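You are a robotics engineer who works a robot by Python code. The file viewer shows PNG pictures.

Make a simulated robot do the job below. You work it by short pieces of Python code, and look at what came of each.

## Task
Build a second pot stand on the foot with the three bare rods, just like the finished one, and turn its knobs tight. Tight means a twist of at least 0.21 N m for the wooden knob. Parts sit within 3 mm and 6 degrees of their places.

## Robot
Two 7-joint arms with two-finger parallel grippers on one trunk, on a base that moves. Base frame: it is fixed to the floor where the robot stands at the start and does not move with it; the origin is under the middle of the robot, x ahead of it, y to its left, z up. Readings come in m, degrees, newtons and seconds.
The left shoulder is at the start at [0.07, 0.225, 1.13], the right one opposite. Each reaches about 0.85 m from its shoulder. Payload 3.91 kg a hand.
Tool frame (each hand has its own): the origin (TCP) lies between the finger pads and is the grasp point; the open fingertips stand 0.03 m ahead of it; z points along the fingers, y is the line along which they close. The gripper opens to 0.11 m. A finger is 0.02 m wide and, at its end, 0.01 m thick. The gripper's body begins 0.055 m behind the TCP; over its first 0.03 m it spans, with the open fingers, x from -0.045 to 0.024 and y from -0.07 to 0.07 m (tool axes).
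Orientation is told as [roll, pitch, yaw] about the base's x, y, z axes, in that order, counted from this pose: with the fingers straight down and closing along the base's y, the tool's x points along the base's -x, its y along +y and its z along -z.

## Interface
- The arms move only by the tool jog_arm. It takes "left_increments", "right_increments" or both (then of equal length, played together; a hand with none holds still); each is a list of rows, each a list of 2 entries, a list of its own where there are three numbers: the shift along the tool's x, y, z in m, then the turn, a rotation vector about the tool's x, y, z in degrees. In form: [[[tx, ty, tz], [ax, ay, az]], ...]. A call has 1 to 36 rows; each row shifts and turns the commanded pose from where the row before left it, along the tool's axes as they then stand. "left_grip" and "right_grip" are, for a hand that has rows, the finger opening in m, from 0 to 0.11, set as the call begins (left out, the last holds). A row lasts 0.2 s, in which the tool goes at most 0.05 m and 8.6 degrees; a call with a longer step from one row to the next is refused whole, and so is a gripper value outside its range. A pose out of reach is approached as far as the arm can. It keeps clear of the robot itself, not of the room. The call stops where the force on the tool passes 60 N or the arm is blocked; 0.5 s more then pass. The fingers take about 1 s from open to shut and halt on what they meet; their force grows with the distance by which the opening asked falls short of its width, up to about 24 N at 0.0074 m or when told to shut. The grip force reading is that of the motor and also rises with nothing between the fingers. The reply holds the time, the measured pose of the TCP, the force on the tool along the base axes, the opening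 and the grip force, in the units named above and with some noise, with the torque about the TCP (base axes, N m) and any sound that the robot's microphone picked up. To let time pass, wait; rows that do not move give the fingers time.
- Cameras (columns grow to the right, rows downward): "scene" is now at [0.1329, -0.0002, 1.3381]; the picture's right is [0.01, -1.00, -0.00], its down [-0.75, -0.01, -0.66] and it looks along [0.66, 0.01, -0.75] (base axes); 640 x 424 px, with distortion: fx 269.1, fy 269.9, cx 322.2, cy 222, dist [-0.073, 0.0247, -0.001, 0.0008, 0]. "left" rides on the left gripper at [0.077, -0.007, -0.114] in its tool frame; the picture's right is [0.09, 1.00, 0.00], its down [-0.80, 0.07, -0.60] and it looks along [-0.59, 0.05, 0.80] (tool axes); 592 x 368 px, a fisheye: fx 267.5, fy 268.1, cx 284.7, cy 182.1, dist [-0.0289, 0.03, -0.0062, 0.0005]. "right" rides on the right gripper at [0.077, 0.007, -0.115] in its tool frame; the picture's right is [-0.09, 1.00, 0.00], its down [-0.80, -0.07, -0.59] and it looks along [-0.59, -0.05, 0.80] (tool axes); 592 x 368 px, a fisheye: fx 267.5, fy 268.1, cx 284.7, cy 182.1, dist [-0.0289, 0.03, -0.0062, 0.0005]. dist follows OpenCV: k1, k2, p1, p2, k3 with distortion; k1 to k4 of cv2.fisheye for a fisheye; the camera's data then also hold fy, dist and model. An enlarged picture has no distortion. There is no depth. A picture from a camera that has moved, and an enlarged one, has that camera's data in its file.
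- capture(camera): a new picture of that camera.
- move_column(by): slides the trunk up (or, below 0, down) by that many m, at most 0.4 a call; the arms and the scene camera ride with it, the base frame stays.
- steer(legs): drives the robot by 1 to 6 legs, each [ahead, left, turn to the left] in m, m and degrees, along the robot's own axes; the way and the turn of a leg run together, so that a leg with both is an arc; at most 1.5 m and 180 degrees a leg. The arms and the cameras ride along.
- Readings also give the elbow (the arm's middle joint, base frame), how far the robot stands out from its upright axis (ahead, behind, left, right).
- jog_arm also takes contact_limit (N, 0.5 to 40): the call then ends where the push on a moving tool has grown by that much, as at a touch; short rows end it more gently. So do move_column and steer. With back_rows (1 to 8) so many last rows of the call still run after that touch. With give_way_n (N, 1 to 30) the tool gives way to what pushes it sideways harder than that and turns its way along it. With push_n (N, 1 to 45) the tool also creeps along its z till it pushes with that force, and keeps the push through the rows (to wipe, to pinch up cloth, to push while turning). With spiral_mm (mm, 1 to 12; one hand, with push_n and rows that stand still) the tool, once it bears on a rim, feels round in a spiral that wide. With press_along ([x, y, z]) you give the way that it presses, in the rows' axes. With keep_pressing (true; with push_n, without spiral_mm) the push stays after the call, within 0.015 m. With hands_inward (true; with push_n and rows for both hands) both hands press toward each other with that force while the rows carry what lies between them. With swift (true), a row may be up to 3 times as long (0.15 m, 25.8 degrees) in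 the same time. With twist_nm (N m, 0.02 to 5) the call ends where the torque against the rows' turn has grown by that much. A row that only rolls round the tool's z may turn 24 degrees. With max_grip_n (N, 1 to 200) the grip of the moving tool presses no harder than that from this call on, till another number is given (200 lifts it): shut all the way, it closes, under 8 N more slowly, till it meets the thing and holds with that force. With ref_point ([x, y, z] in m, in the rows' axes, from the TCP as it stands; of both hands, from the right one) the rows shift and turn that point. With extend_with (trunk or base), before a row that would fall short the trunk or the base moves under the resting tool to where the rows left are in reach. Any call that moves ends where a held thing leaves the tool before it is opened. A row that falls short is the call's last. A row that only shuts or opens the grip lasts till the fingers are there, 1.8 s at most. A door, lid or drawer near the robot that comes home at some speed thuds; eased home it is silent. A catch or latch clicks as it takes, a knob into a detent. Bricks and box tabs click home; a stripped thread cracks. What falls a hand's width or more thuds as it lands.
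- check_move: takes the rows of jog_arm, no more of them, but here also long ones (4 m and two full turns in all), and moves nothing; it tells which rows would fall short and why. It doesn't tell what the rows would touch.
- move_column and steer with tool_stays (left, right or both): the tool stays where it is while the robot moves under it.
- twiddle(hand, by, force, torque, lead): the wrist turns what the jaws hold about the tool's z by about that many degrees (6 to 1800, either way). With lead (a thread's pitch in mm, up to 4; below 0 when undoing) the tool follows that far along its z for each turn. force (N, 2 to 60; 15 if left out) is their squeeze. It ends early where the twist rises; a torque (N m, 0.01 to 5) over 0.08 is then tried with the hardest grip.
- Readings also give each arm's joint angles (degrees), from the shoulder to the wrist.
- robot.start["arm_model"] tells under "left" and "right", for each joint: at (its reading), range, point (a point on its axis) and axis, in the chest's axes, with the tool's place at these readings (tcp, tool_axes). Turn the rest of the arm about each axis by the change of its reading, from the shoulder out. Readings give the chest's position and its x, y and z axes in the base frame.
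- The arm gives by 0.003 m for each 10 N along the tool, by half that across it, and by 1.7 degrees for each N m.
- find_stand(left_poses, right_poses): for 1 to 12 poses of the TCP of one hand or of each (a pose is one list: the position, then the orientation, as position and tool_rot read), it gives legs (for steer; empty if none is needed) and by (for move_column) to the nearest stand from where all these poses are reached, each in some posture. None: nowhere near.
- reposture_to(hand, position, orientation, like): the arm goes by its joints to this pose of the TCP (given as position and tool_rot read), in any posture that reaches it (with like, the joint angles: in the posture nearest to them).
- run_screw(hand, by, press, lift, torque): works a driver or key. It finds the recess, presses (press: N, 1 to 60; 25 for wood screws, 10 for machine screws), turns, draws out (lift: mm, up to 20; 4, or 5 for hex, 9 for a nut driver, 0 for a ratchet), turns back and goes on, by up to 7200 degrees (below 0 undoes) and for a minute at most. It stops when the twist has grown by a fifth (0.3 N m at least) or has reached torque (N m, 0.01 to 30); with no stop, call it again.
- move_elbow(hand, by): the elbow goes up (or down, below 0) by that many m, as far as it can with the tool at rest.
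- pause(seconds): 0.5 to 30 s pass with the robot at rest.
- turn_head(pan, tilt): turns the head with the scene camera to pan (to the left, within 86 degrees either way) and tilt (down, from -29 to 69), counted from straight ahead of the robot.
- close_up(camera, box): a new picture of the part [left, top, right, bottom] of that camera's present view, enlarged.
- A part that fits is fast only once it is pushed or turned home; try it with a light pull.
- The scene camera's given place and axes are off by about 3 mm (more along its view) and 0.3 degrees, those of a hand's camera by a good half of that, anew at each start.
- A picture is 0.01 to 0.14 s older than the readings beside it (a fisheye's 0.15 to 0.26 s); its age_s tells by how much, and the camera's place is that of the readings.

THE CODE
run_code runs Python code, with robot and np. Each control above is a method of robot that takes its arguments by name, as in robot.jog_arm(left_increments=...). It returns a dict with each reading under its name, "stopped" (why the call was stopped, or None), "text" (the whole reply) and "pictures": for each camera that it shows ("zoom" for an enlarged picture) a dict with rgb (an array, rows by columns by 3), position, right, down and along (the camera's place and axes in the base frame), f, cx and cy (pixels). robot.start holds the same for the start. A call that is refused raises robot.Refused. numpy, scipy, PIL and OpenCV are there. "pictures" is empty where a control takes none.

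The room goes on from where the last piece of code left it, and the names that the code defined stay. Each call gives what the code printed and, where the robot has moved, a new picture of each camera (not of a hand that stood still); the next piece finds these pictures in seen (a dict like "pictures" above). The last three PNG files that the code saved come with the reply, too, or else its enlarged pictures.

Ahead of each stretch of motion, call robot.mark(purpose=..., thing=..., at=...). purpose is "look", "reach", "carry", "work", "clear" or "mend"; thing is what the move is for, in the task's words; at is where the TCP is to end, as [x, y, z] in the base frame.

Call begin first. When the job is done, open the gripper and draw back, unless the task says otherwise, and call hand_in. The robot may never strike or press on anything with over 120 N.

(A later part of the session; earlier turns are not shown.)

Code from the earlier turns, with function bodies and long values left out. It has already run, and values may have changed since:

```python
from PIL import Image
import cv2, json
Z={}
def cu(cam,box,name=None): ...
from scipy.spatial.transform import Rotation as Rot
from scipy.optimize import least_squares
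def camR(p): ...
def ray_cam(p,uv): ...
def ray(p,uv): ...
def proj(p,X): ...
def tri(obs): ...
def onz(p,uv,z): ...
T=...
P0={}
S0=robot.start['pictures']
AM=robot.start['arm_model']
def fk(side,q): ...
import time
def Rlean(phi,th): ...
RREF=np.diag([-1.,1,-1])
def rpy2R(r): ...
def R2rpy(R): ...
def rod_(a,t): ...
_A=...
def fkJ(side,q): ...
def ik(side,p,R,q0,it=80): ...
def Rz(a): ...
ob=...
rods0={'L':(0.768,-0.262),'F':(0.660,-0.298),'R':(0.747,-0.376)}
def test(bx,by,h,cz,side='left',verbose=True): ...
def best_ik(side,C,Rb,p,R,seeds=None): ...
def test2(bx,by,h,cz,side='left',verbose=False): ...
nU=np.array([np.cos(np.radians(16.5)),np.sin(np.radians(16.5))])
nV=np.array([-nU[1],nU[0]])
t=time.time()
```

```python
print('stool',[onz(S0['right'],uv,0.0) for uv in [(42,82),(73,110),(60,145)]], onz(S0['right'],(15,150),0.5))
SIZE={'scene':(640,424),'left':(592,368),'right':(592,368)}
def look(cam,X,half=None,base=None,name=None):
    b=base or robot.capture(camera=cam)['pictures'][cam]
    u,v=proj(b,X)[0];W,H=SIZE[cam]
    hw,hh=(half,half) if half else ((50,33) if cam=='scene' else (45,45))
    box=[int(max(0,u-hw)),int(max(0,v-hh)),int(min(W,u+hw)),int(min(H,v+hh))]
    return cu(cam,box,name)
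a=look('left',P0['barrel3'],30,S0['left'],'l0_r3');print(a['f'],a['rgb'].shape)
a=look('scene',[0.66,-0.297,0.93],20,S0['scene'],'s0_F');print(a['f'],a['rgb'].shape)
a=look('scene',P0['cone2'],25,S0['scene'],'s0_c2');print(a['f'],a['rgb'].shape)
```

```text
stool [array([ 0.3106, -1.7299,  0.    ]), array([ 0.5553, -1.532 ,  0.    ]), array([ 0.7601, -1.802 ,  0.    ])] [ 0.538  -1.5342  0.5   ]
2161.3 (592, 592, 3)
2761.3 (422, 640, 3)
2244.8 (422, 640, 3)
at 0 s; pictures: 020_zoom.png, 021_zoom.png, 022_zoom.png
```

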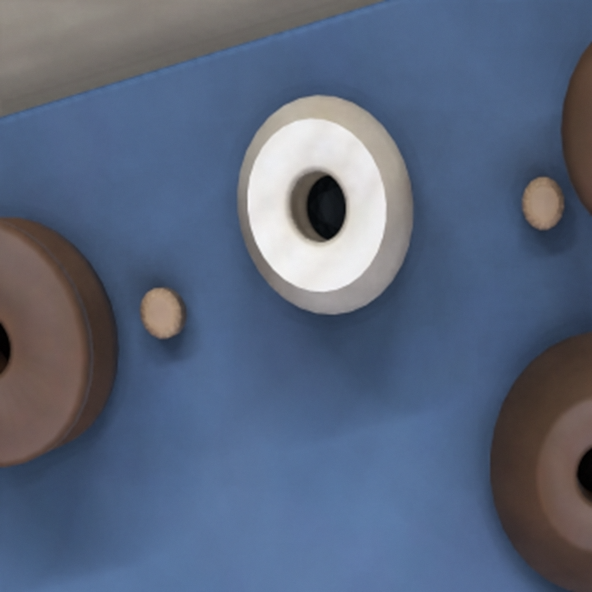

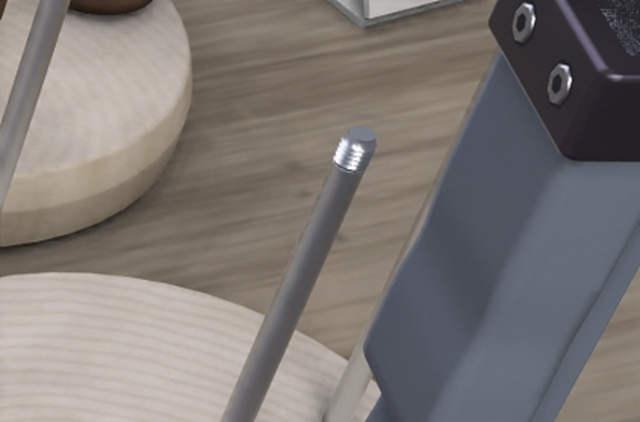

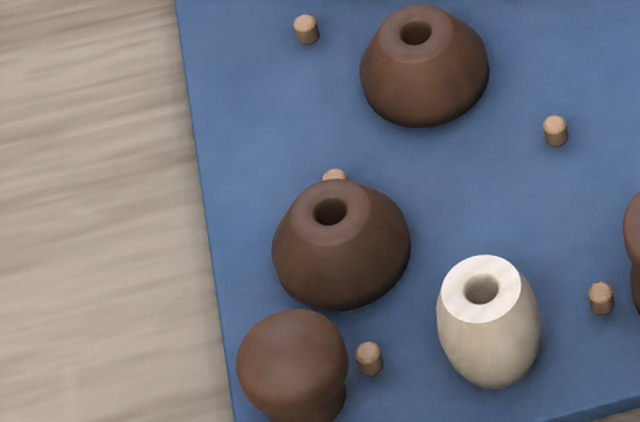

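```python
from scipy.ndimage import map_coordinates, gaussian_filter
from scipy.optimize import minimize
def gray(p,s=1.2): return gaussian_filter(p['rgb'].astype(float).mean(2),s)
def circ(c,r,n=72,N=(0,0,1)):
    N=np.array(N,float);N/=np.linalg.norm(N);a=np.cross(N,[0,1,0.]);a/=np.linalg.norm(a);b=np.cross(N,a)
    t=np.linspace(0,2*np.pi,n,endpoint=False);return np.array(c)+r*(np.outer(np.cos(t),a)+np.outer(np.sin(t),b))
def samp(g,uv): return map_coordinates(g,[uv[:,1],uv[:,0]],order=1,mode='nearest')
def fit_hole(p,c0,r0=0.005,search=0.004,dr=0.0005,sign=1,N=(0,0,1),freer=True):
    g=np.log(gray(p)+12);c0=np.array(c0,float)
    def sc(x):
        c=c0+[x[0],x[1],0];r=r0+(x[2] if freer else 0)
        d=sign*(samp(g,proj(p,circ(c,r+dr,N=N)))-samp(g,proj(p,circ(c,r-dr,N=N))))
        return -np.mean(np.sign(d)*np.sqrt(np.abs(d)))
    s=np.arange(-search,search+1e-9,0.0005)
    b=min(((sc([x,y,0]),x,y) for x in s for y in s))
    x0=np.array([b[1],b[2],0])
    o=minimize(sc,x0,method='Nelder-Mead',options=dict(initial_simplex=np.r_[[x0],x0+0.0003*np.eye(3)],xatol=1e-5,fatol=1e-5))
    return c0+[o.x[0],o.x[1],0],r0+(o.x[2] if freer else 0),-o.fun
def draw(p,curves,col=(0,255,0),im=None):
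    im=p['rgb'].copy() if im is None else im
    for c in curves:
        for u,v in proj(p,c): 
            if abs(u)<5000 and abs(v)<5000: cv2.circle(im,(int(round(u*16)),int(round(v*16))),12,col,-1,cv2.LINE_AA,4)
    return im
def crop(p,im,X,h=80,out=200):
    u,v=proj(p,X)[0];M=np.array([[out/(2*h),0,out/2-u*out/(2*h)],[0,out/(2*h),out/2-v*out/(2*h)]]);return cv2.warpAffine(im,M,(out,out),flags=cv2.INTER_CUBIC)
def sheet(ims,ncol,name):
    while len(ims)%ncol: ims.append(np.zeros_like(ims[0]))
    Image.fromarray(np.vstack([np.hstack(ims[i:i+ncol]) for i in range(0,len(ims),ncol)])).save(name)
B0={'d1':P0['disc1'],'d2':P0['disc2'],'d3':P0['disc3'],'b1':P0['ball1'],'b2':P0['ball2'],'b3':onz(Z['s0ring'],(296,103),0.806),'sA':P0['spoolA'],'sB':P0['spoolB'],'sC':P0['spoolC'],
'r1':P0['barrel1'],'r2':P0['barrel2'],'r3':P0['barrel3'],'c1':P0['cone1'],'c2':P0['cone2'],'c3':P0['cone3'],'xb':P0['dball'],'xd':P0['ldisc'],'xs':P0['lspool'],'h1':P0['ringh1'],'h2':P0['ringh2'],'h3':onz(Z['s0ring'],(344,200),0.792)}
OBS0={};ims=[]
for n,X in B0.items():
    for cam in ('scene','left'):
        p=look(cam,X,33 if cam=='scene' else 40,S0[cam]);c,r,s=fit_hole(p,X)
        OBS0[n,cam]=(p,c,r,s);ims.append(crop(p,draw(p,[circ(c,r,24)]),c,60,130))
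    X2,e=tri([(OBS0[n,cam][0],proj(*OBS0[n,cam][:2])[0]) for cam in ('scene','left')])
    print(n,X2,e,[(round(OBS0[n,cam][2]*2000,1),round(OBS0[n,cam][3],2)) for cam in ('scene','left')])
sheet(ims,8,'fits.png')
```

```text
d1 [0.7768 0.1571 0.7881] [np.float64(1.56), np.float64(1.56)] [(np.float64(9.0), np.float64(0.55)), (np.float64(8.9), np.float64(0.75))]
d2 [0.6888 0.1652 0.7884] [np.float64(1.32), np.float64(1.32)] [(np.float64(9.0), np.float64(0.58)), (np.float64(8.8), np.float64(0.84))]
d3 [ 0.5485 -0.0752  0.7844] [np.float64(0.78), np.float64(0.78)] [(np.float64(9.0), np.float64(0.69)), (np.float64(8.8), np.float64(0.77))]
b1 [0.6137 0.1684 0.8061] [np.float64(1.03), np.float64(1.03)] [(np.float64(9.2), np.float64(0.58)), (np.float64(8.9), np.float64(0.69))]
b2 [0.6327 0.111  0.8048] [np.float64(1.1), np.float64(1.1)] [(np.float64(9.2), np.float64(0.57)), (np.float64(8.8), np.float64(0.76))]
b3 [ 0.8604 -0.0681  0.8016] [np.float64(1.85), np.float64(1.85)] [(np.float64(9.2), np.float64(0.46)), (np.float64(7.5), np.float64(0.36))]
sA [0.7645 0.2559 0.8124] [np.float64(1.47), np.float64(1.47)] [(np.float64(9.1), np.float64(0.56)), (np.float64(9.0), np.float64(0.75))]
sB [0.8306 0.0568 0.8066] [np.float64(1.66), np.float64(1.66)] [(np.float64(9.1), np.float64(0.45)), (np.float64(9.0), np.float64(0.63))]
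sC [0.4858 0.0536 0.8078] [np.float64(0.67), np.float64(0.67)] [(np.float64(9.1), np.float64(0.67)), (np.float64(8.7), np.float64(0.92))]
r1 [0.7885 0.0981 0.808 ] [np.float64(1.55), np.float64(1.55)] [(np.float64(9.2), np.float64(0.48)), (np.float64(9.1), np.float64(0.64))]
r2 [0.6652 0.0715 0.8078] [np.float64(1.24), np.float64(1.24)] [(np.float64(9.1), np.float64(0.54)), (np.float64(8.8), np.float64(0.71))]
r3 [0.463  0.1074 0.8082] [np.float64(0.6), np.float64(0.6)] [(np.float64(9.0), np.float64(0.65)), (np.float64(8.7), np.float64(1.07))]
c1 [0.5616 0.141  0.7973] [np.float64(0.9), np.float64(0.9)] [(np.float64(9.2), np.float64(0.64)), (np.float64(8.7), np.float64(0.92))]
c2 [0.4949 0.156  0.7986] [np.float64(0.65), np.float64(0.65)] [(np.float64(9.0), np.float64(0.72)), (np.float64(7.6), np.float64(1.1))]
c3 [ 0.5126 -0.0167  0.7951] [np.float64(0.75), np.float64(0.75)] [(np.float64(9.1), np.float64(0.69)), (np.float64(8.9), np.float64(0.78))]
xb [0.6202 0.0526 0.8039] [np.float64(1.09), np.float64(1.09)] [(np.float64(9.3), np.float64(0.63)), (np.float64(9.0), np.float64(0.81))]
xd [0.5605 0.0336 0.7856] [np.float64(1.0), np.float64(1.0)] [(np.float64(9.0), np.float64(0.61)), (np.float64(8.6), np.float64(0.81))]
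xs [ 0.564  -0.1796  0.8052] [np.float64(0.77), np.float64(0.77)] [(np.float64(9.2), np.float64(0.6)), (np.float64(8.9), np.float64(0.62))]
h1 [ 0.6573 -0.0727  0.7925] [np.float64(1.1), np.float64(1.1)] [(np.float64(9.2), np.float64(0.68)), (np.float64(9.4), np.float64(0.74))]
h2 [0.7338 0.0118 0.793 ] [np.float64(1.38), np.float64(1.38)] [(np.float64(9.2), np.float64(0.64)), (np.float64(9.5), np.float64(0.76))]
h3 [ 0.7657 -0.097   0.7961] [np.float64(0.35), np.float64(0.35)] [(np.float64(9.2), np.float64(0.62)), (np.float64(7.9), np.float64(0.15))]
at 0 s; pictures: fits.png
```

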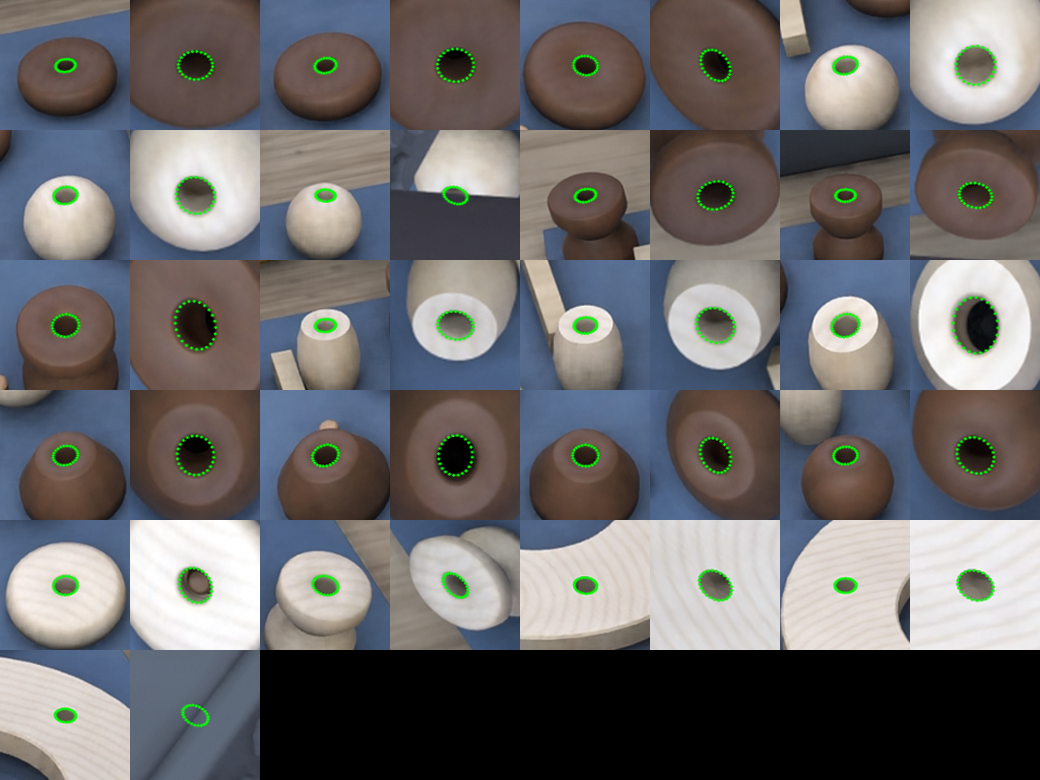

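```python
LOG=[]
def st(r,keys=('left_position','left_tool_rot','left_contact_force','left_wrist_torque','left_finger_gap','left_grip_force','left_joint angles','left_elbow')):
    global last
    last=r;LOG.append({k:v for k,v in r.items() if k!='pictures'})
    print('t',r.get('time'),'stopped:',r.get('stopped'),'|',' '.join(f"{k.split('_',1)[-1]}={np.round(r[k],4).tolist()}" for k in keys if k in r))
    return r
robot.mark(purpose='reach',thing='the beads and the foot with the three bare rods',at=[0.74,-0.27,1.2])
r=robot.move_column(by=0.08);print(r['text'])
r=robot.steer(legs=[[0.21,-0.283,-12]]);print(r['text'])
r=st(robot.turn_head(pan=32,tilt=52));print(r['text'])
```

```text
time: 1.5
left_position: [0.5395, 0.1475, 1.1966]
left_tool_rot: [0.0, 0.2, 0.0]
left_contact_force: [0.0, 0.6, -0.2]
left_wrist_torque: [-0.02, 0.02, -0.02]
left_finger_gap: 0.1097
left_grip_force: 0.0
left_joint angles: [141.9, 12.6, -132.3, 73.8, -83.6, 54.9, 134.5]
left_elbow: [0.2631, 0.2756, 1.4346]
right_position: [0.3803, -0.2287, 1.1967]
right_tool_rot: [0.0, 0.1, 0.0]
right_contact_force: [0.8, 0.8, 0.4]
right_wrist_torque: [0.03, -0.01, -0.01]
right_finger_gap: 0.1101
right_grip_force: 0.2
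right_joint angles: [-8.5, 142.8, 39.4, 117.3, -77.2, 55.2, 147.7]
right_elbow: [0.124, -0.3959, 1.4521]
trunk travel left (down, up): [-0.705, 0.235]
robot x, y, heading: [-0.0014, 0.0012, -0.1]
stands out: [0.592, 0.265, 0.355, 0.475]
chest position: [0.0052, -0.0005, 1.2084]
chest axes: [[1.0, 0.0, -0.0039], [0.0, 1.0, 0.0006], [0.0039, -0.0006, 1.0]]
head pan, tilt: [0.4, 48.8]
time: 4.3
left_position: [0.7392, -0.2694, 1.1971]
left_tool_rot: [0.1, 0.2, -12.4]
left_contact_force: [-0.4, 0.0, 0.4]
left_wrist_torque: [0.01, -0.03, 0.03]
left_finger_gap: 0.1097
left_grip_force: 0.1
left_joint angles: [141.9, 12.5, -132.4, 73.7, -83.7, 54.9, 134.4]
left_elbow: [0.4973, -0.0839, 1.4354]
right_position: [0.5055, -0.6031, 1.1978]
right_tool_rot: [0.0, 0.2, -12.3]
right_contact_force: [0.4, 0.1, 0.6]
right_wrist_torque: [0.0, 0.02, -0.01]
right_finger_gap: 0.1101
right_grip_force: 0.0
right_joint angles: [-8.5, 142.9, 39.5, 117.2, -77.2, 55.2, 147.7]
right_elbow: [0.2145, -0.7135, 1.4511]
trunk travel left (down, up): [-0.705, 0.235]
robot x, y, heading: [0.1848, -0.3009, -12.0]
stands out: [0.593, 0.265, 0.353, 0.476]
chest position: [0.187, -0.3018, 1.2098]
chest axes: [[0.9773, -0.2119, -0.0043], [0.2119, 0.9773, 0.0014], [0.0039, -0.0023, 1.0]]
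head pan, tilt: [0.4, 48.8]
t 5.7 stopped: None | position=[0.7394, -0.2691, 1.1973] tool_rot=[0.1, 0.1, -12.3] contact_force=[0.0, 0.2, 0.2] wrist_torque=[0.0, 0.0, -0.01] finger_gap=0.1097 grip_force=0.2 joint angles=[141.9, 12.5, -132.3, 73.8, -83.6, 54.8, 134.5] elbow=[0.4981, -0.0847, 1.433]
time: 5.7
left_position: [0.7394, -0.2691, 1.1973]
left_tool_rot: [0.1, 0.1, -12.3]
left_contact_force: [0.0, 0.2, 0.2]
left_wrist_torque: [0.0, 0.0, -0.01]
left_finger_gap: 0.1097
left_grip_force: 0.2
left_joint angles: [141.9, 12.5, -132.3, 73.8, -83.6, 54.8, 134.5]
left_elbow: [0.4981, -0.0847, 1.433]
right_position: [0.5062, -0.6026, 1.1979]
right_tool_rot: [-0.1, 0.2, -12.2]
right_contact_force: [-1.1, -0.7, 0.4]
right_wrist_torque: [0.02, 0.01, 0.01]
right_finger_gap: 0.1101
right_grip_force: 0.0
right_joint angles: [-8.5, 142.9, 39.5, 117.3, -77.2, 55.2, 147.7]
right_elbow: [0.2145, -0.7135, 1.4511]
trunk travel left (down, up): [-0.705, 0.235]
robot x, y, heading: [0.1849, -0.3009, -12.0]
stands out: [0.592, 0.265, 0.354, 0.475]
chest position: [0.1857, -0.2985, 1.2087]
chest axes: [[0.9773, -0.2117, -0.0037], [0.2117, 0.9773, 0.0006], [0.0035, -0.0014, 1.0]]
head pan, tilt: [32.0, 52.0]
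at 6 s; pictures: scene, right, left
```

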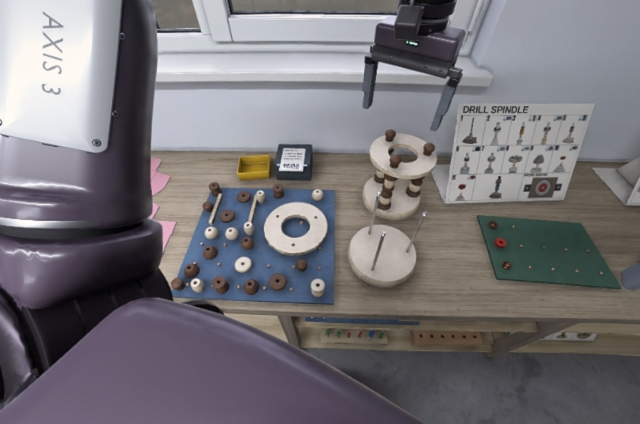

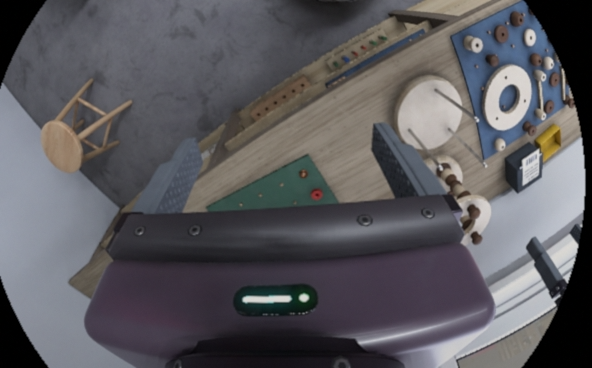

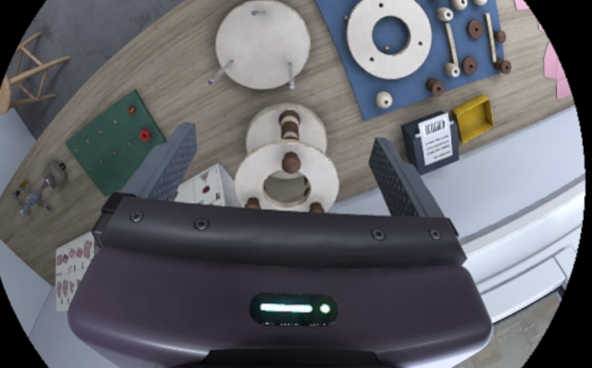

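```python
S1={k:v for k,v in seen.items()}
cu('scene',[355,125,445,225],'s1stand')
cu('right',[420,145,505,255],'r1stand')
cu('left',[200,0,330,105],'l1foot')
for k in S1: print(k,{a:b for a,b in S1[k].items() if a in('position','right','down','along')})
for k in ('s1stand','r1stand','l1foot'): print(k,{a:b for a,b in Z[k].items() if a!='rgb'})
```

```text
scene {'position': array([ 0.3061, -0.2854,  1.4137]), 'right': array([ 0.3377, -0.9412, -0.0025]), 'down': array([-0.7437, -0.2652, -0.6137]), 'along': array([ 0.577 ,  0.2091, -0.7896])}
right {'position': array([ 0.4312, -0.5789,  1.3125]), 'right': array([0.2984, 0.9544, 0.0002]), 'down': array([ 0.7684, -0.2403,  0.5931]), 'along': array([ 0.5662, -0.1769, -0.8051])}
left {'position': array([ 0.6627, -0.2589,  1.3139]), 'right': array([0.1258, 0.992 , 0.0013]), 'down': array([ 0.7984, -0.102 ,  0.5935]), 'along': array([ 0.589 , -0.0737, -0.8048])}
s1stand {'position': array([ 0.3061, -0.2854,  1.4137]), 'right': array([ 0.3377, -0.9412, -0.0025]), 'down': array([-0.7437, -0.2652, -0.6137]), 'along': array([ 0.577 ,  0.2091, -0.7896]), 'f': 1116.6, 'cx': -8.3, 'cy': 409.4, 'age_s': 0.026}
r1stand {'position': array([ 0.4312, -0.5789,  1.3125]), 'right': array([0.2984, 0.9544, 0.0002]), 'down': array([ 0.7684, -0.2403,  0.5931]), 'along': array([ 0.5662, -0.1769, -0.8051]), 'f': 1029.3, 'cx': -575.1, 'cy': 198.5, 'age_s': 0.182}
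l1foot {'position': array([ 0.6627, -0.2589,  1.3139]), 'right': array([0.1258, 0.992 , 0.0013]), 'down': array([ 0.7984, -0.102 ,  0.5935]), 'along': array([ 0.589 , -0.0737, -0.8048]), 'f': 980.4, 'cx': 389.7, 'cy': 859.9, 'age_s': 0.258}
at 6 s; pictures: 069_zoom.png, 070_zoom.png, 071_zoom.png
```

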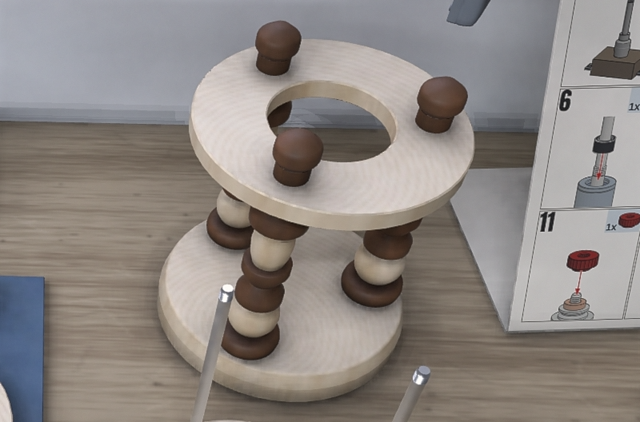

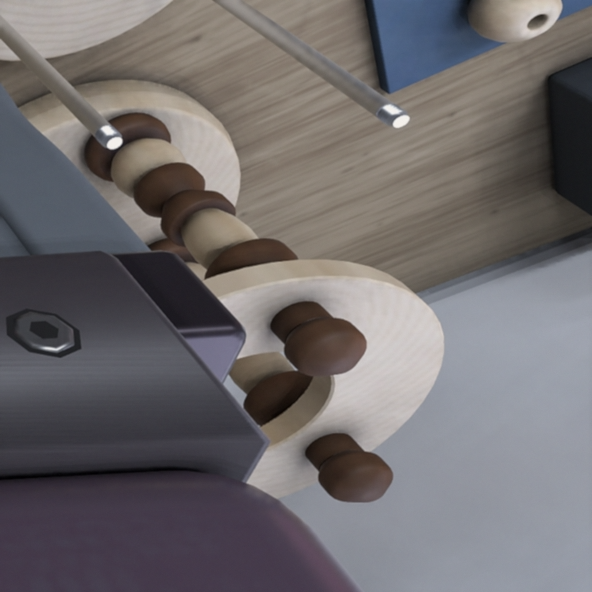

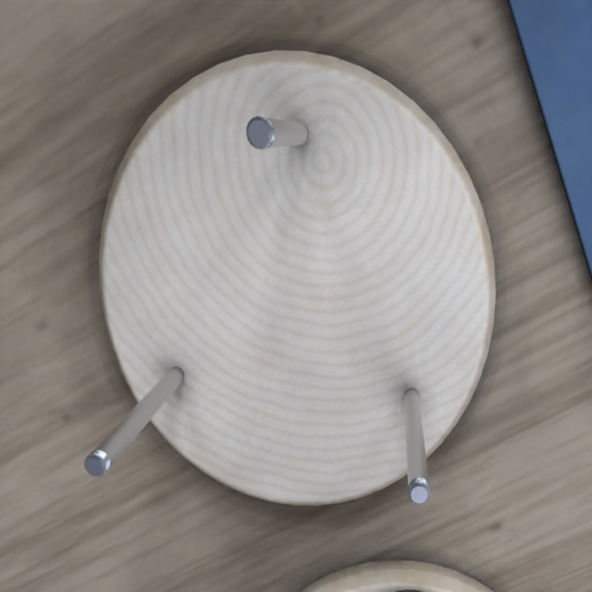

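```python
for i in range(3):
    r=robot.capture(camera='left');p=r['pictures']['left'];print(p['position'],p['along'],[k for k in r.keys()])
OBS1={};ims=[];names=[]
B0['b3']=np.array([0.853,-0.066,0.805])
for n,X in B0.items():
    for cam in ('scene','left','right'):
        u,v=proj(S1[cam],X)[0]
        if not(5<u<SIZE[cam][0]-5 and 5<v<SIZE[cam][1]-5): continue
        p=look(cam,X,33 if cam=='scene' else 40,S1[cam]);c,r,s=fit_hole(p,X,0.0045,0.007,freer=False)
        OBS1[n,cam]=(p,c,r,s);im=crop(p,draw(p,[circ(c,r,16)]),c,60,110);cv2.putText(im,n+cam[0]+' %.2f'%s,(2,12),0,0.4,(255,255,0),1);ims.append(im)
sheet(ims,10,'fits.png')
```

```text
[ 0.6627 -0.2589  1.3139] [ 0.589  -0.0737 -0.8048] ['stopped', 'text', 'taken', 'pictures']
[ 0.6627 -0.2589  1.3139] [ 0.589  -0.0737 -0.8048] ['stopped', 'text', 'taken', 'pictures']
[ 0.6627 -0.2589  1.3139] [ 0.589  -0.0737 -0.8048] ['stopped', 'text', 'taken', 'pictures']
at 6 s; pictures: fits.png
```

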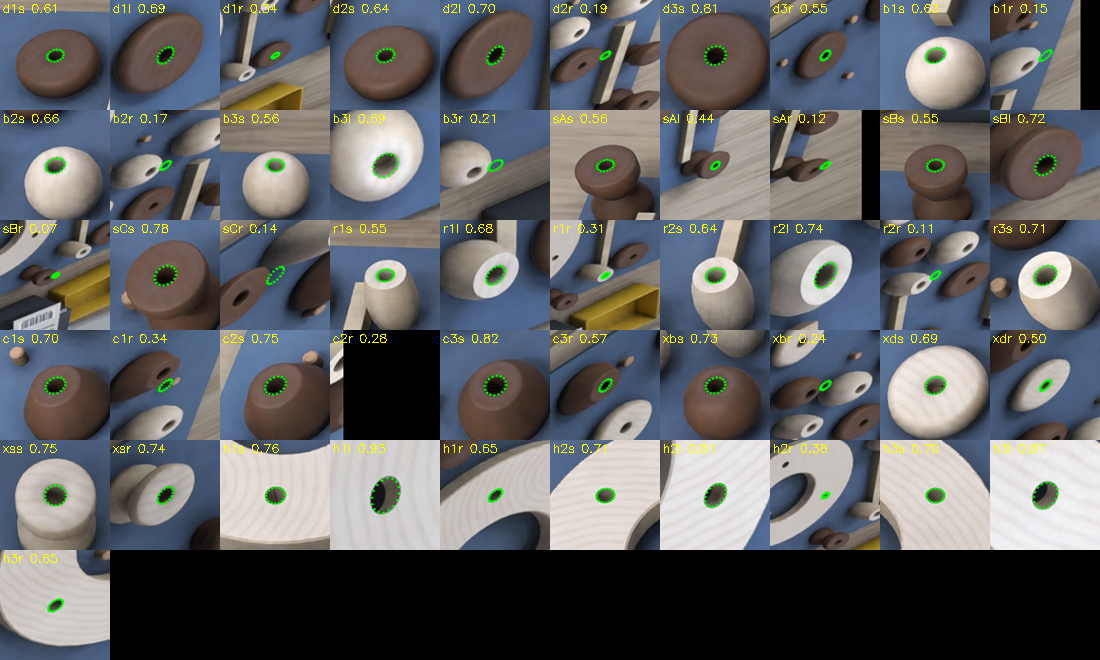

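```python
tips0={'L':np.array([0.7663,-0.2603,0.9544]),'F':np.array([0.6586,-0.2967,0.9536]),'R':np.array([0.745,-0.3745,0.954])}
TIP={};ims=[]
for n,X in tips0.items():
    for key,cam,S in (('s1','scene',S1),('l1','left',S1),('r1','right',S1)):
        p=look(cam,X,25,S[cam]);TIP[n,key]=p
        im=p['rgb'].copy();u,v=proj(p,X)[0];print(n,key,round(u),round(v),p['f'])
        u0,v0=int(round(u))-150,int(round(v))-150;p['o']=(u0,v0)
        im=cv2.warpAffine(im,np.array([[1,0,-u0],[0,1,-v0]],float),(300,300));ims.append(im)
sheet(ims,3,'tips.png')
```

```text
L s1 323 216 2260.6
L l1 301 316 2208.4
L r1 266 309 1571.4
F s1 322 211 2264.6
F l1 311 250 2208.4
F r1 266 317 1507.0
R s1 320 218 2244.8
R l1 323 324 2208.4
R r1 278 310 2101.5
at 6 s; pictures: tips.png
```

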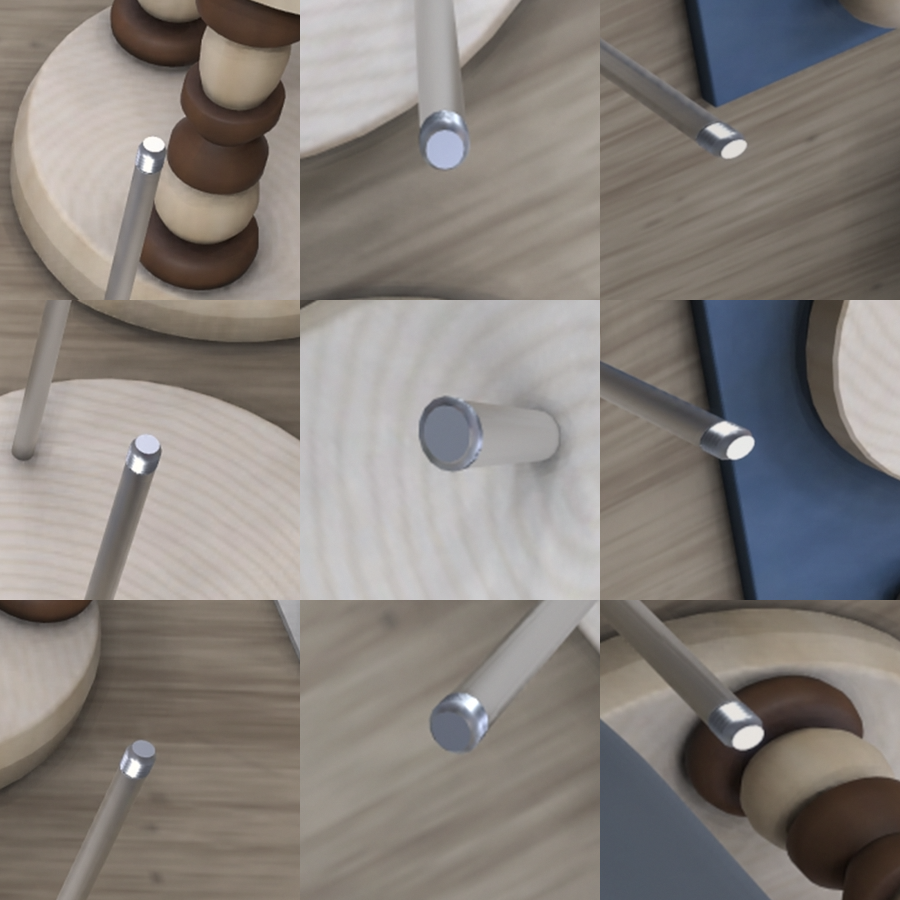

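```python
# observation: (point name, view id, cam, picture, uv)
OB=[]
for (n,cam),(p,c,r,s) in OBS0.items():
    if s>0.44 and (n,cam) not in (('b3','left'),('h3','left'),('c2','left')): OB.append((n,cam+'0',cam,p,proj(p,c)[0]))
for (n,cam),(p,c,r,s) in OBS1.items():
    if s>0.49 and (n,cam) not in (('d1','right'),): OB.append((n,cam+'1',cam,p,proj(p,c)[0]))
tp={('L','s1'):(153.5,144),('L','l1'):(144.5,149),('L','r1'):(133.5,148),('F','s1'):(147,144),('F','l1'):(146,132),('F','r1'):(140.5,147.5),('R','s1'):(143,149),('R','l1'):(152.5,130.5),('R','r1'):(147,137.5)}
CAMN={'s':'scene','l':'left','r':'right'}
for (n,k),uv in tp.items():
    p=TIP[n,k];OB.append((n,CAMN[k[0]]+'1',CAMN[k[0]],p,np.array(uv)+p['o']))
OB.append(('F','scene0','scene',Z['s0_F'],np.array([362,133.5])))
OB.append(('L','scene0','scene',Z['s0leg'],np.array([468,257.])))
OB.append(('L','left0','left',Z['l0stand'],np.array([286,204.5])))
for n,a,uv in (('sA','r0b',(480,473)),('d2','r0b',(405,406)),('b2','r0b',(375,376)),('b1','r0b',(446,354)),('c1','r0b',(431,300)),('c2','r0b',(483,224)),('r3','r0b',(444,193)),('sC','r0b',(361,228)),('c3','r0b',(255,261)),('xd','r0b',(299,304)),('d3','r0b',(175,300)),('xs','r0b',(60,338)),('h1','r0b',(168,404))):
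    OB.append((n,'right0','right',Z[a],np.array(uv,float)))
PT={**{k:np.array(v) for k,v in B0.items()},**tips0}
GROUPS=[['d1','d2','d3','xd'],['b1','b2','b3','xb'],['sA','sB','sC','xs'],['r1','r2','r3'],['c1','c2','c3'],['h1','h2','h3'],['L','F','R']]
def bundle(OB,PT,groups=GROUPS,vs=(0.0004,0.04),verbose=True):
    names=sorted({o[0] for o in OB});views=sorted({o[1] for o in OB});cams=['scene','left','right']
    ni=np.array([names.index(o[0]) for o in OB]);vi=np.array([views.index(o[1]) for o in OB]);ci=np.array([cams.index(o[2]) for o in OB])
    Rs=np.array([camR(o[3]) for o in OB]);Ps=np.array([o[3]['position'] for o in OB],float);D=np.array([ray_cam(o[3],o[4]) for o in OB])
    sig=np.array([o[5] if len(o)>5 else 0.0005 for o in OB])
    nP=len(names)*3
    def un(x): return x[:nP].reshape(-1,3),x[nP:nP+18].reshape(3,6),x[nP+18:].reshape(-1,6)
    def res(x):
        X,C,V=un(x);d=C[ci]+V[vi]
        c=np.einsum('nji,nj->ni',Rs,X[ni]-Ps)-d[:,:3];c=Rot.from_rotvec(d[:,3:]).inv().apply(c);c/=np.linalg.norm(c,axis=1)[:,None]
        r=[((c-D)/sig[:,None]).ravel()]
        r.append((C/np.array([[.003,.003,.005]+[np.radians(.3)]*3,[.002,.002,.003]+[np.radians(.2)]*3,[.002,.002,.003]+[np.radians(.2)]*3])).ravel())
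        r.append((V/np.array([vs[0]]*3+[np.radians(vs[1])]*3)).ravel())
        for g in groups:
            z=np.array([X[names.index(k),2] for k in g if k in names])
            if len(z)>1: r.append((z-z.mean())/0.0002)
        return np.concatenate(r)
    x0=np.r_[np.array([PT[n] for n in names]).ravel(),np.zeros(18+6*len(views))]
    o=least_squares(res,x0,loss='soft_l1',f_scale=2.0,x_scale=0.001)
    X,C,V=un(o.x);e=np.linalg.norm(res(o.x)[:3*len(OB)].reshape(-1,3),axis=1)
    if verbose:
        print('cost',o.cost,'median',np.median(e));print('bad',[(OB[i][0],OB[i][1],round(e[i],1)) for i in np.argsort(-e)[:8]])
        for c,d in zip(cams,C): print(c,(d[:3]*1000).round(2),np.degrees(d[3:]).round(3))
        for c,d in zip(views,V): print(' ',c,(d[:3]*1000).round(2),np.degrees(d[3:]).round(3))
    return dict(zip(names,X)),dict(zip(cams,C)),dict(zip(views,V))
X1,CAL,V1=bundle(OB,PT)
for k in X1: print(k,X1[k])
for g in (['L','F','R'],['h1','h2','h3']): print([np.linalg.norm(X1[g[i]]-X1[g[i-1]]).round(4) for i in range(3)])
```

```text
cost 47.95197751096586 median 0.4159030206799514
bad [('d2', 'right0', np.float64(7.0)), ('L', 'left0', np.float64(3.8)), ('h1', 'right0', np.float64(2.8)), ('r3', 'right0', np.float64(2.7)), ('d3', 'right0', np.float64(2.3)), ('b1', 'right0', np.float64(1.9)), ('xd', 'right0', np.float64(1.8)), ('c3', 'right0', np.float64(1.5))]
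scene [ 1.    0.88 -0.4 ] [-0.151 -0.028 -0.205]
left [ 0.77 -0.14  1.08] [-0.015 -0.226 -0.028]
right [-0.81 -0.03 -2.19] [-0.115  0.069  0.114]
  left0 [-0.02 -0.21 -0.07] [ 0.036 -0.019 -0.024]
  left1 [0.05 0.21 0.09] [-0.036  0.011  0.023]
  right0 [-0.02  0.2   0.09] [-0.044 -0.003  0.018]
  right1 [-0.01 -0.2  -0.13] [ 0.038  0.006 -0.014]
  scene0 [-0.05 -0.01 -0.08] [-0.01  -0.001  0.002]
  scene1 [0.07 0.02 0.07] [ 0.007  0.001 -0.006]
F [ 0.6577 -0.2971  0.954 ]
L [ 0.7668 -0.2617  0.9539]
R [ 0.7429 -0.3737  0.9539]
b1 [0.6157 0.1684 0.799 ]
b2 [0.6342 0.1105 0.7992]
b3 [ 0.8609 -0.0693  0.7991]
c1 [0.5627 0.1407 0.7909]
c2 [0.4964 0.1563 0.791 ]
c3 [ 0.5125 -0.0183  0.791 ]
d1 [0.7802 0.157  0.7812]
d2 [0.6913 0.1655 0.7813]
d3 [ 0.5482 -0.0771  0.7811]
h1 [ 0.6575 -0.0743  0.7898]
h2 [0.7342 0.0107 0.7898]
h3 [ 0.7692 -0.0982  0.7898]
r1 [0.7904 0.0974 0.8032]
r2 [0.6664 0.0706 0.8032]
r3 [0.4631 0.1066 0.8032]
sA [0.7699 0.2578 0.8033]
sB [0.8314 0.0559 0.8033]
sC [0.4858 0.0525 0.8033]
xb [0.6212 0.0515 0.7991]
xd [0.561  0.0324 0.7812]
xs [ 0.5637 -0.1815  0.8033]
[np.float64(0.1145), np.float64(0.1147), np.float64(0.1146)]
[np.float64(0.1143), np.float64(0.1145), np.float64(0.1144)]
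at 6 s; pictures: none, as the robot has not moved
```

```python
def cor(p,cam,view=None):
    d=CAL[cam]+(V1[view] if view in V1 else 0);R=camR(p);q=dict(p)
    q['position']=np.array(p['position'])+R@d[:3];R2=R@Rot.from_rotvec(d[3:]).as_matrix()
    q['right'],q['down'],q['along']=R2.T;return q
def C0(n): 
    cam=CAMN[n[0]];return cor(Z[n],cam,cam+n[1])
for n,a,ua,b,ub in T[-9:]:
    print(n,tri([(C0(a),ua),(C0(b),ub)]))
def profile_view(p,xy,z0,z1,half=0.03,sc=8000):
    # resample the picture on the vertical plane through xy that faces the camera
    d=np.array(p['position'][:2])-xy;d/=np.linalg.norm(d);a=np.array([-d[1],d[0],0])
    s=np.arange(-half,half,1/sc);z=np.arange(z1,z0,-1/sc);S,Zz=np.meshgrid(s,z)
    P=np.r_[xy,0]+S.reshape(-1,1)*a+Zz.reshape(-1,1)*[0,0,1];uv=proj(p,P).astype(np.float32).reshape(S.shape+(2,))
    return cv2.remap(p['rgb'],uv[...,0],uv[...,1],cv2.INTER_CUBIC)
PROF={'d':[(0,0.014),(0.002,0.0195),(0.0065,0.0215),(0.011,0.0195),(0.013,0.014)],
'b':[(0.0155+0.0165*np.sin(a),0.0165*np.cos(a)) for a in np.radians(np.linspace(-70,70,9))],
's':[(0,0.017),(0.006,0.0175),(0.0175,0.011),(0.029,0.0175),(0.035,0.017)],
'r':[(0,0.0105),(0.009,0.0135),(0.0175,0.0143),(0.026,0.0135),(0.035,0.0105)],
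'c':[(0,0.018),(0.004,0.0205),(0.023,0.0105)]}
ZM=0.768
ims=[]
for n in ('d1','d3','b1','b3','sA','sB','sC','r1','r3','c1','c2','c3'):
    p=cor(OBS0[n,'scene'][0],'scene','scene0');c=X1[n]
    im=draw(p,[circ([c[0],c[1],ZM+z],r,40) for z,r in PROF[n[0]]]);ims.append(crop(p,im,c-[0,0,0.012],100,280))
sheet(ims,4,'prof.png')
```

```text
matcorner1 (array([ 0.5459, -0.2305,  0.7627]), [np.float64(1.11), np.float64(1.11)])
matcorner2 (array([0.7871, 0.2897, 0.7673]), [np.float64(0.23), np.float64(0.23)])
peg1 (array([0.5398, 0.097 , 0.7749]), [np.float64(0.0), np.float64(0.0)])
peg2 (array([0.5787, 0.1807, 0.775 ]), [np.float64(0.32), np.float64(0.32)])
rodL_tip (array([ 0.7649, -0.2602,  0.9543]), [np.float64(0.42), np.float64(0.42)])
rodF_tip (array([ 0.6576, -0.297 ,  0.9535]), [np.float64(0.57), np.float64(0.57)])
rodL_base (array([ 0.7682, -0.2635,  0.7876]), [np.float64(0.74), np.float64(0.74)])
rodF_base (array([ 0.6601, -0.3004,  0.7856]), [np.float64(0.16), np.float64(0.16)])
rodR_base (array([ 0.7454, -0.3766,  0.7873]), [np.float64(0.06), np.float64(0.06)])
at 6 s; pictures: prof.png
```

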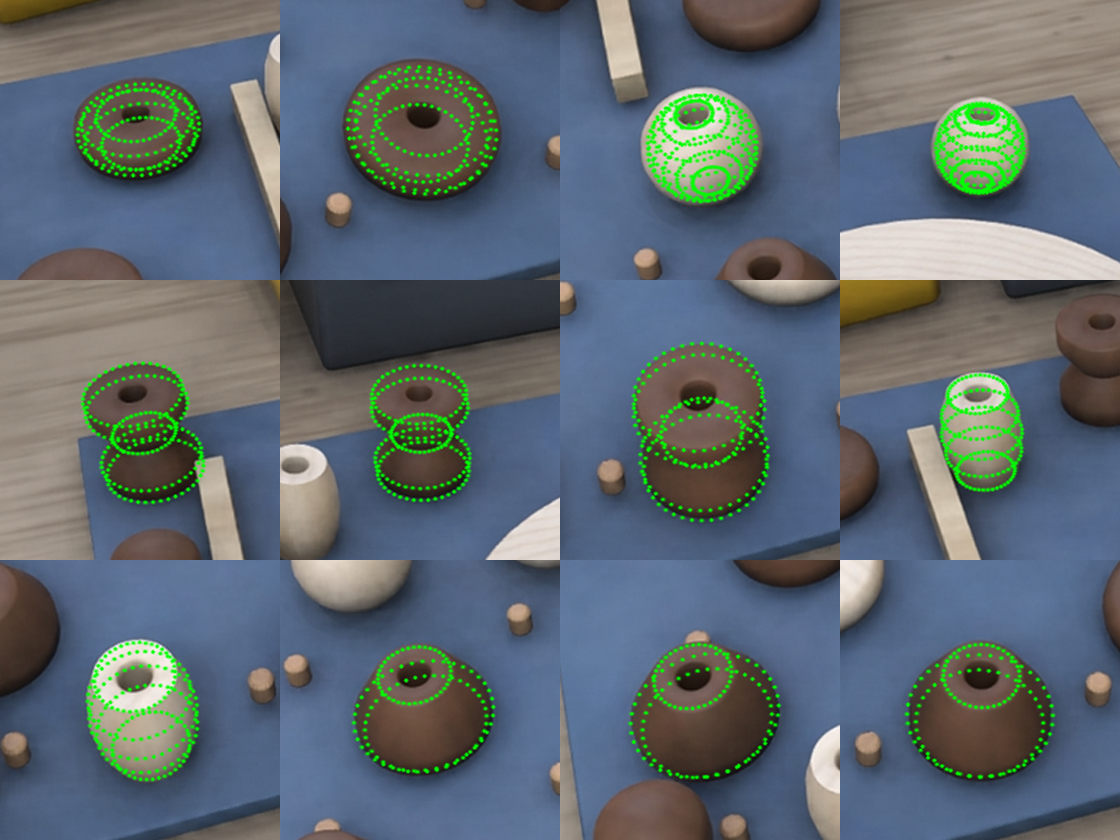

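```python
ZM=0.7667
H={'d':0.0145,'b':0.0325,'s':0.0365,'r':0.0365,'c':0.0243}
PROF={'d':[(0,0.014),(0.002,0.020),(0.0072,0.022),(0.0125,0.020),(0.0145,0.014)],
'b':[(0.01625+0.0175*np.sin(a),0.0175*np.cos(a)) for a in np.radians(np.linspace(-68,68,9))],
's':[(0,0.016),(0.006,0.017),(0.018,0.0105),(0.0305,0.017),(0.0365,0.016)],
'r':[(0,0.010),(0.009,0.013),(0.018,0.014),(0.027,0.013),(0.0365,0.010)],
'c':[(0,0.018),(0.005,0.0205),(0.0243,0.0105)]}
KM=[tri([(C0('s0stand'),a),(C0('s1stand'),b)]) for a,b in (((253,46),(278,41)),((424,64),(442,97)),((337,121),(297,150)))]
print(KM)
p=C0('s0leg');ims=[]
xy=KM[2][0][:2]
for flip in (0,1):
    z=0.7865;cs=[]
    for k in 'dbsrc':
        for zz,r in PROF[k]:
            if k=='c' and flip: zz=H['c']-zz
            if k in 'rc': cs.append(circ([xy[0],xy[1],z+zz],r,60))
        z+=H[k]
    ims.append(draw(p,cs))
ims.append(p['rgb'])
ims=[cv2.resize(i[40:340,230:530],None,fx=1.5,fy=1.5) for i in ims];sheet(ims,3,'cone.png')
a=cu('scene',[378,140,408,170],'s1hole')
a=cu('right',[450,190,490,235],'r1hole')
Image.fromarray(np.hstack([Z['s1hole']['rgb'],Z['r1hole']['rgb'][85:507]])).save('holes.png')
```

```text
[(array([ 0.9927, -0.2435,  0.9681]), [np.float64(0.83), np.float64(0.83)]), (array([ 0.9675, -0.3547,  0.9679]), [np.float64(0.5), np.float64(0.5)]), (array([ 0.8829, -0.2764,  0.9688]), [np.float64(1.03), np.float64(1.03)])]
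at 6 s; pictures: cone.png, holes.png
```

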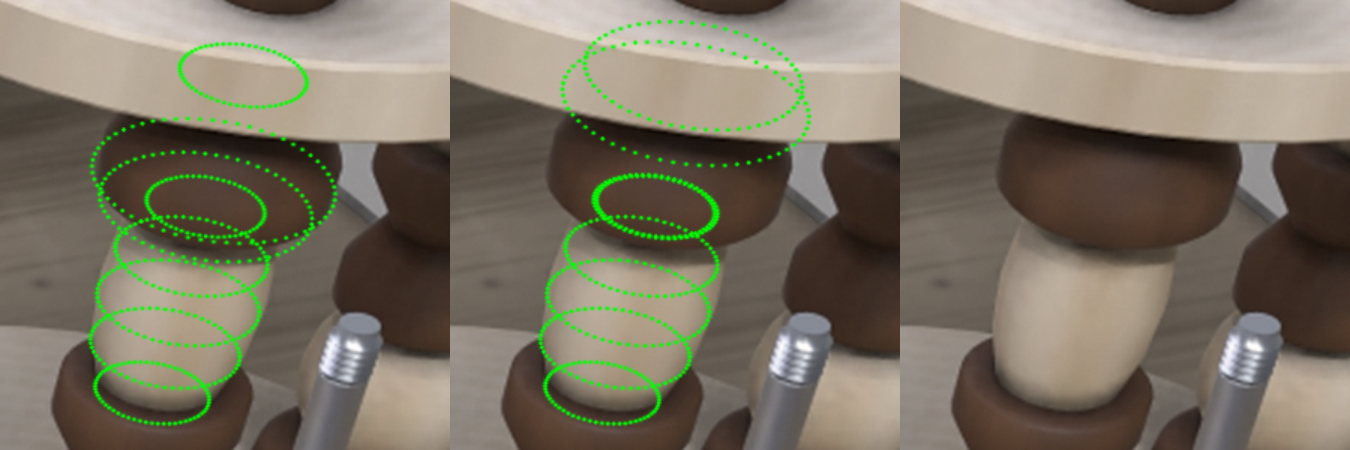

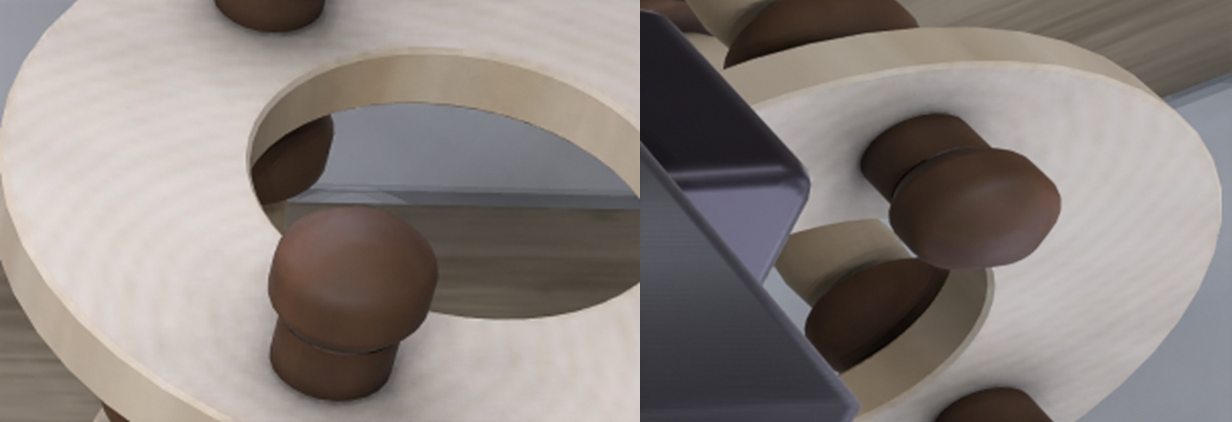

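```python
cu('scene',[165,180,275,300],'s1matL')
cu('scene',[240,180,345,308],'s1matR')
cu('left',[335,0,450,115],'l1ring')
```

```text
at 6 s; pictures: 137_zoom.png, 138_zoom.png, 139_zoom.png
```

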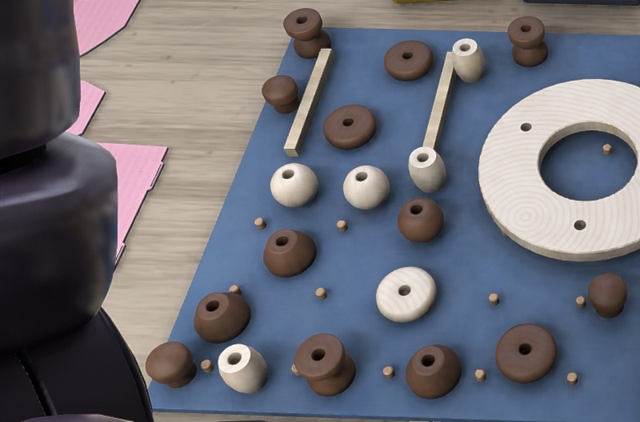

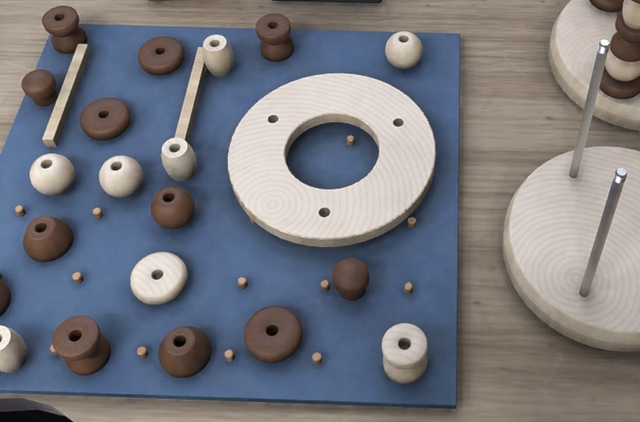

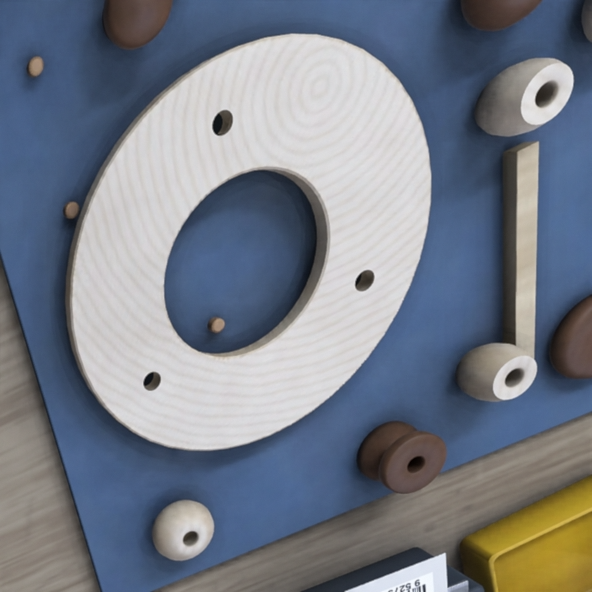

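```python
pL,pR=C0('s1matL'),C0('s1matR')
PEG=[onz(pL,uv,0.775) for uv in [(259,221),(341,224),(234,288),(321,291),(207,364),(296,369),(388,370),(480,374),(572,376),(493,297),(581,300),(607,147)]]+[onz(pR,uv,0.775) for uv in [(409,286),(412,221)]]+[onz(C0('s0ring'),(216,359),0.775)]
print(np.array(PEG))
BARS=[]
for a,b in (((('s0m1',(248,174)),('l0m2',(475,389))),(('s0m1',(292,399)),('l0m2',(438,181)))),((('s0m1',(564,112)),('l0m2',(262,429))),(('s0ring',(58,291)),('l0m2',(196,236))))):
    e=[tri([(C0(n),uv) for n,uv in q]) for q in (a,b)];print(e);BARS.append([x[0] for x in e])
KN={'kA':tri([(C0('s0m1'),(197,277)),(C0('l0m2'),(505,291)),(pL,(279,89))]),'kB':tri([(C0('s0m2'),(178,354)),(C0('l0m1'),(457,101)),(pL,(169,361))]),'kC':tri([(C0('s0ring'),(398,381)),(C0('l0m3'),(307,395)),(pR,(351,275))])}
print(KN)
RC=(X1['h1']+X1['h2']+X1['h3'])/3;print('ring',RC)
p=C0('l1ring')
for r0 in (0.040,0.091): print(fit_hole(p,RC,r0,0.001,0.0008,sign=1 if r0<0.05 else -1))
FC=(X1['L']+X1['F']+X1['R'])/3;print('foot',FC)
p=C0('s0ring');Image.fromarray(draw(p,[circ(RC-[0,0,dz],r,120) for dz in (0,0.014) for r in (0.041,0.092)])).save('a.png')
KP=[(0,0.0105),(0.012,0.0105),(0.016,0.0135),(0.022,0.0145),(0.028,0.010),(0.031,0.004)]
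ims=[]
for n in KN:
    c=KN[n][0]
    for pn in {'kA':('s0m1','l0m2'),'kB':('s0m2','r0b'),'kC':('s0ring','l0m3')}[n]:
        p=C0(pn);ims.append(crop(p,draw(p,[circ([c[0],c[1],ZM+z],r,24) for z,r in KP]),c-[0,0,0.008],70,280))
sheet(ims,3,'b.png')
p=C0('s1matR');p2=C0('s0a')
Image.fromarray(draw(p2,[circ([FC[0],FC[1],z],r,120) for z,r in ((0.7865,0.087),(0.763,0.092))]+[circ([*X1[k][:2],z],0.004,12) for k in 'LFR' for z in (0.7865,0.87,0.954)])).save('c.png')
```

```text
[[ 0.5794  0.1808  0.775 ]
 [ 0.5998  0.1157  0.775 ]
 [ 0.52    0.1616  0.775 ]
 [ 0.5409  0.0962  0.775 ]
 [ 0.4598  0.1411  0.775 ]
 [ 0.4788  0.0769  0.775 ]
 [ 0.5013  0.0127  0.775 ]
 [ 0.5215 -0.0525  0.775 ]
 [ 0.5431 -0.1167  0.775 ]
 [ 0.5818 -0.0325  0.775 ]
 [ 0.6027 -0.0978  0.775 ]
 [ 0.748  -0.0589  0.775 ]
 [ 0.6238 -0.1625  0.775 ]
 [ 0.683  -0.1433  0.775 ]
 [ 0.6395 -0.013   0.775 ]]
[(array([0.7647, 0.2353, 0.7779]), [np.float64(0.25), np.float64(0.25)]), (array([0.6478, 0.1981, 0.7807]), [np.float64(0.77), np.float64(0.77)])]
[(array([0.8025, 0.1211, 0.7771]), [np.float64(0.29), np.float64(0.29)]), (array([0.6823, 0.0856, 0.7885]), [np.float64(0.87), np.float64(0.87)])]
{'kA': (array([0.6983, 0.2384, 0.7891]), [np.float64(0.4), np.float64(0.43), np.float64(0.44)]), 'kB': (array([0.4484, 0.1593, 0.7886]), [np.float64(0.37), np.float64(0.33), np.float64(0.64)]), 'kC': (array([ 0.6094, -0.1182,  0.7902]), [np.float64(0.41), np.float64(0.72), np.float64(0.41)])}
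ring [ 0.7203 -0.0539  0.7898]
(array([ 0.7192, -0.0572,  0.7898]), np.float64(0.03979843320570429), np.float64(0.6805155621926301))
(array([ 0.72  , -0.0544,  0.7898]), np.float64(0.09190397120336423), np.float64(0.776479871126925))
foot [ 0.7225 -0.3109  0.954 ]
at 6 s; pictures: a.png, b.png, c.png
```

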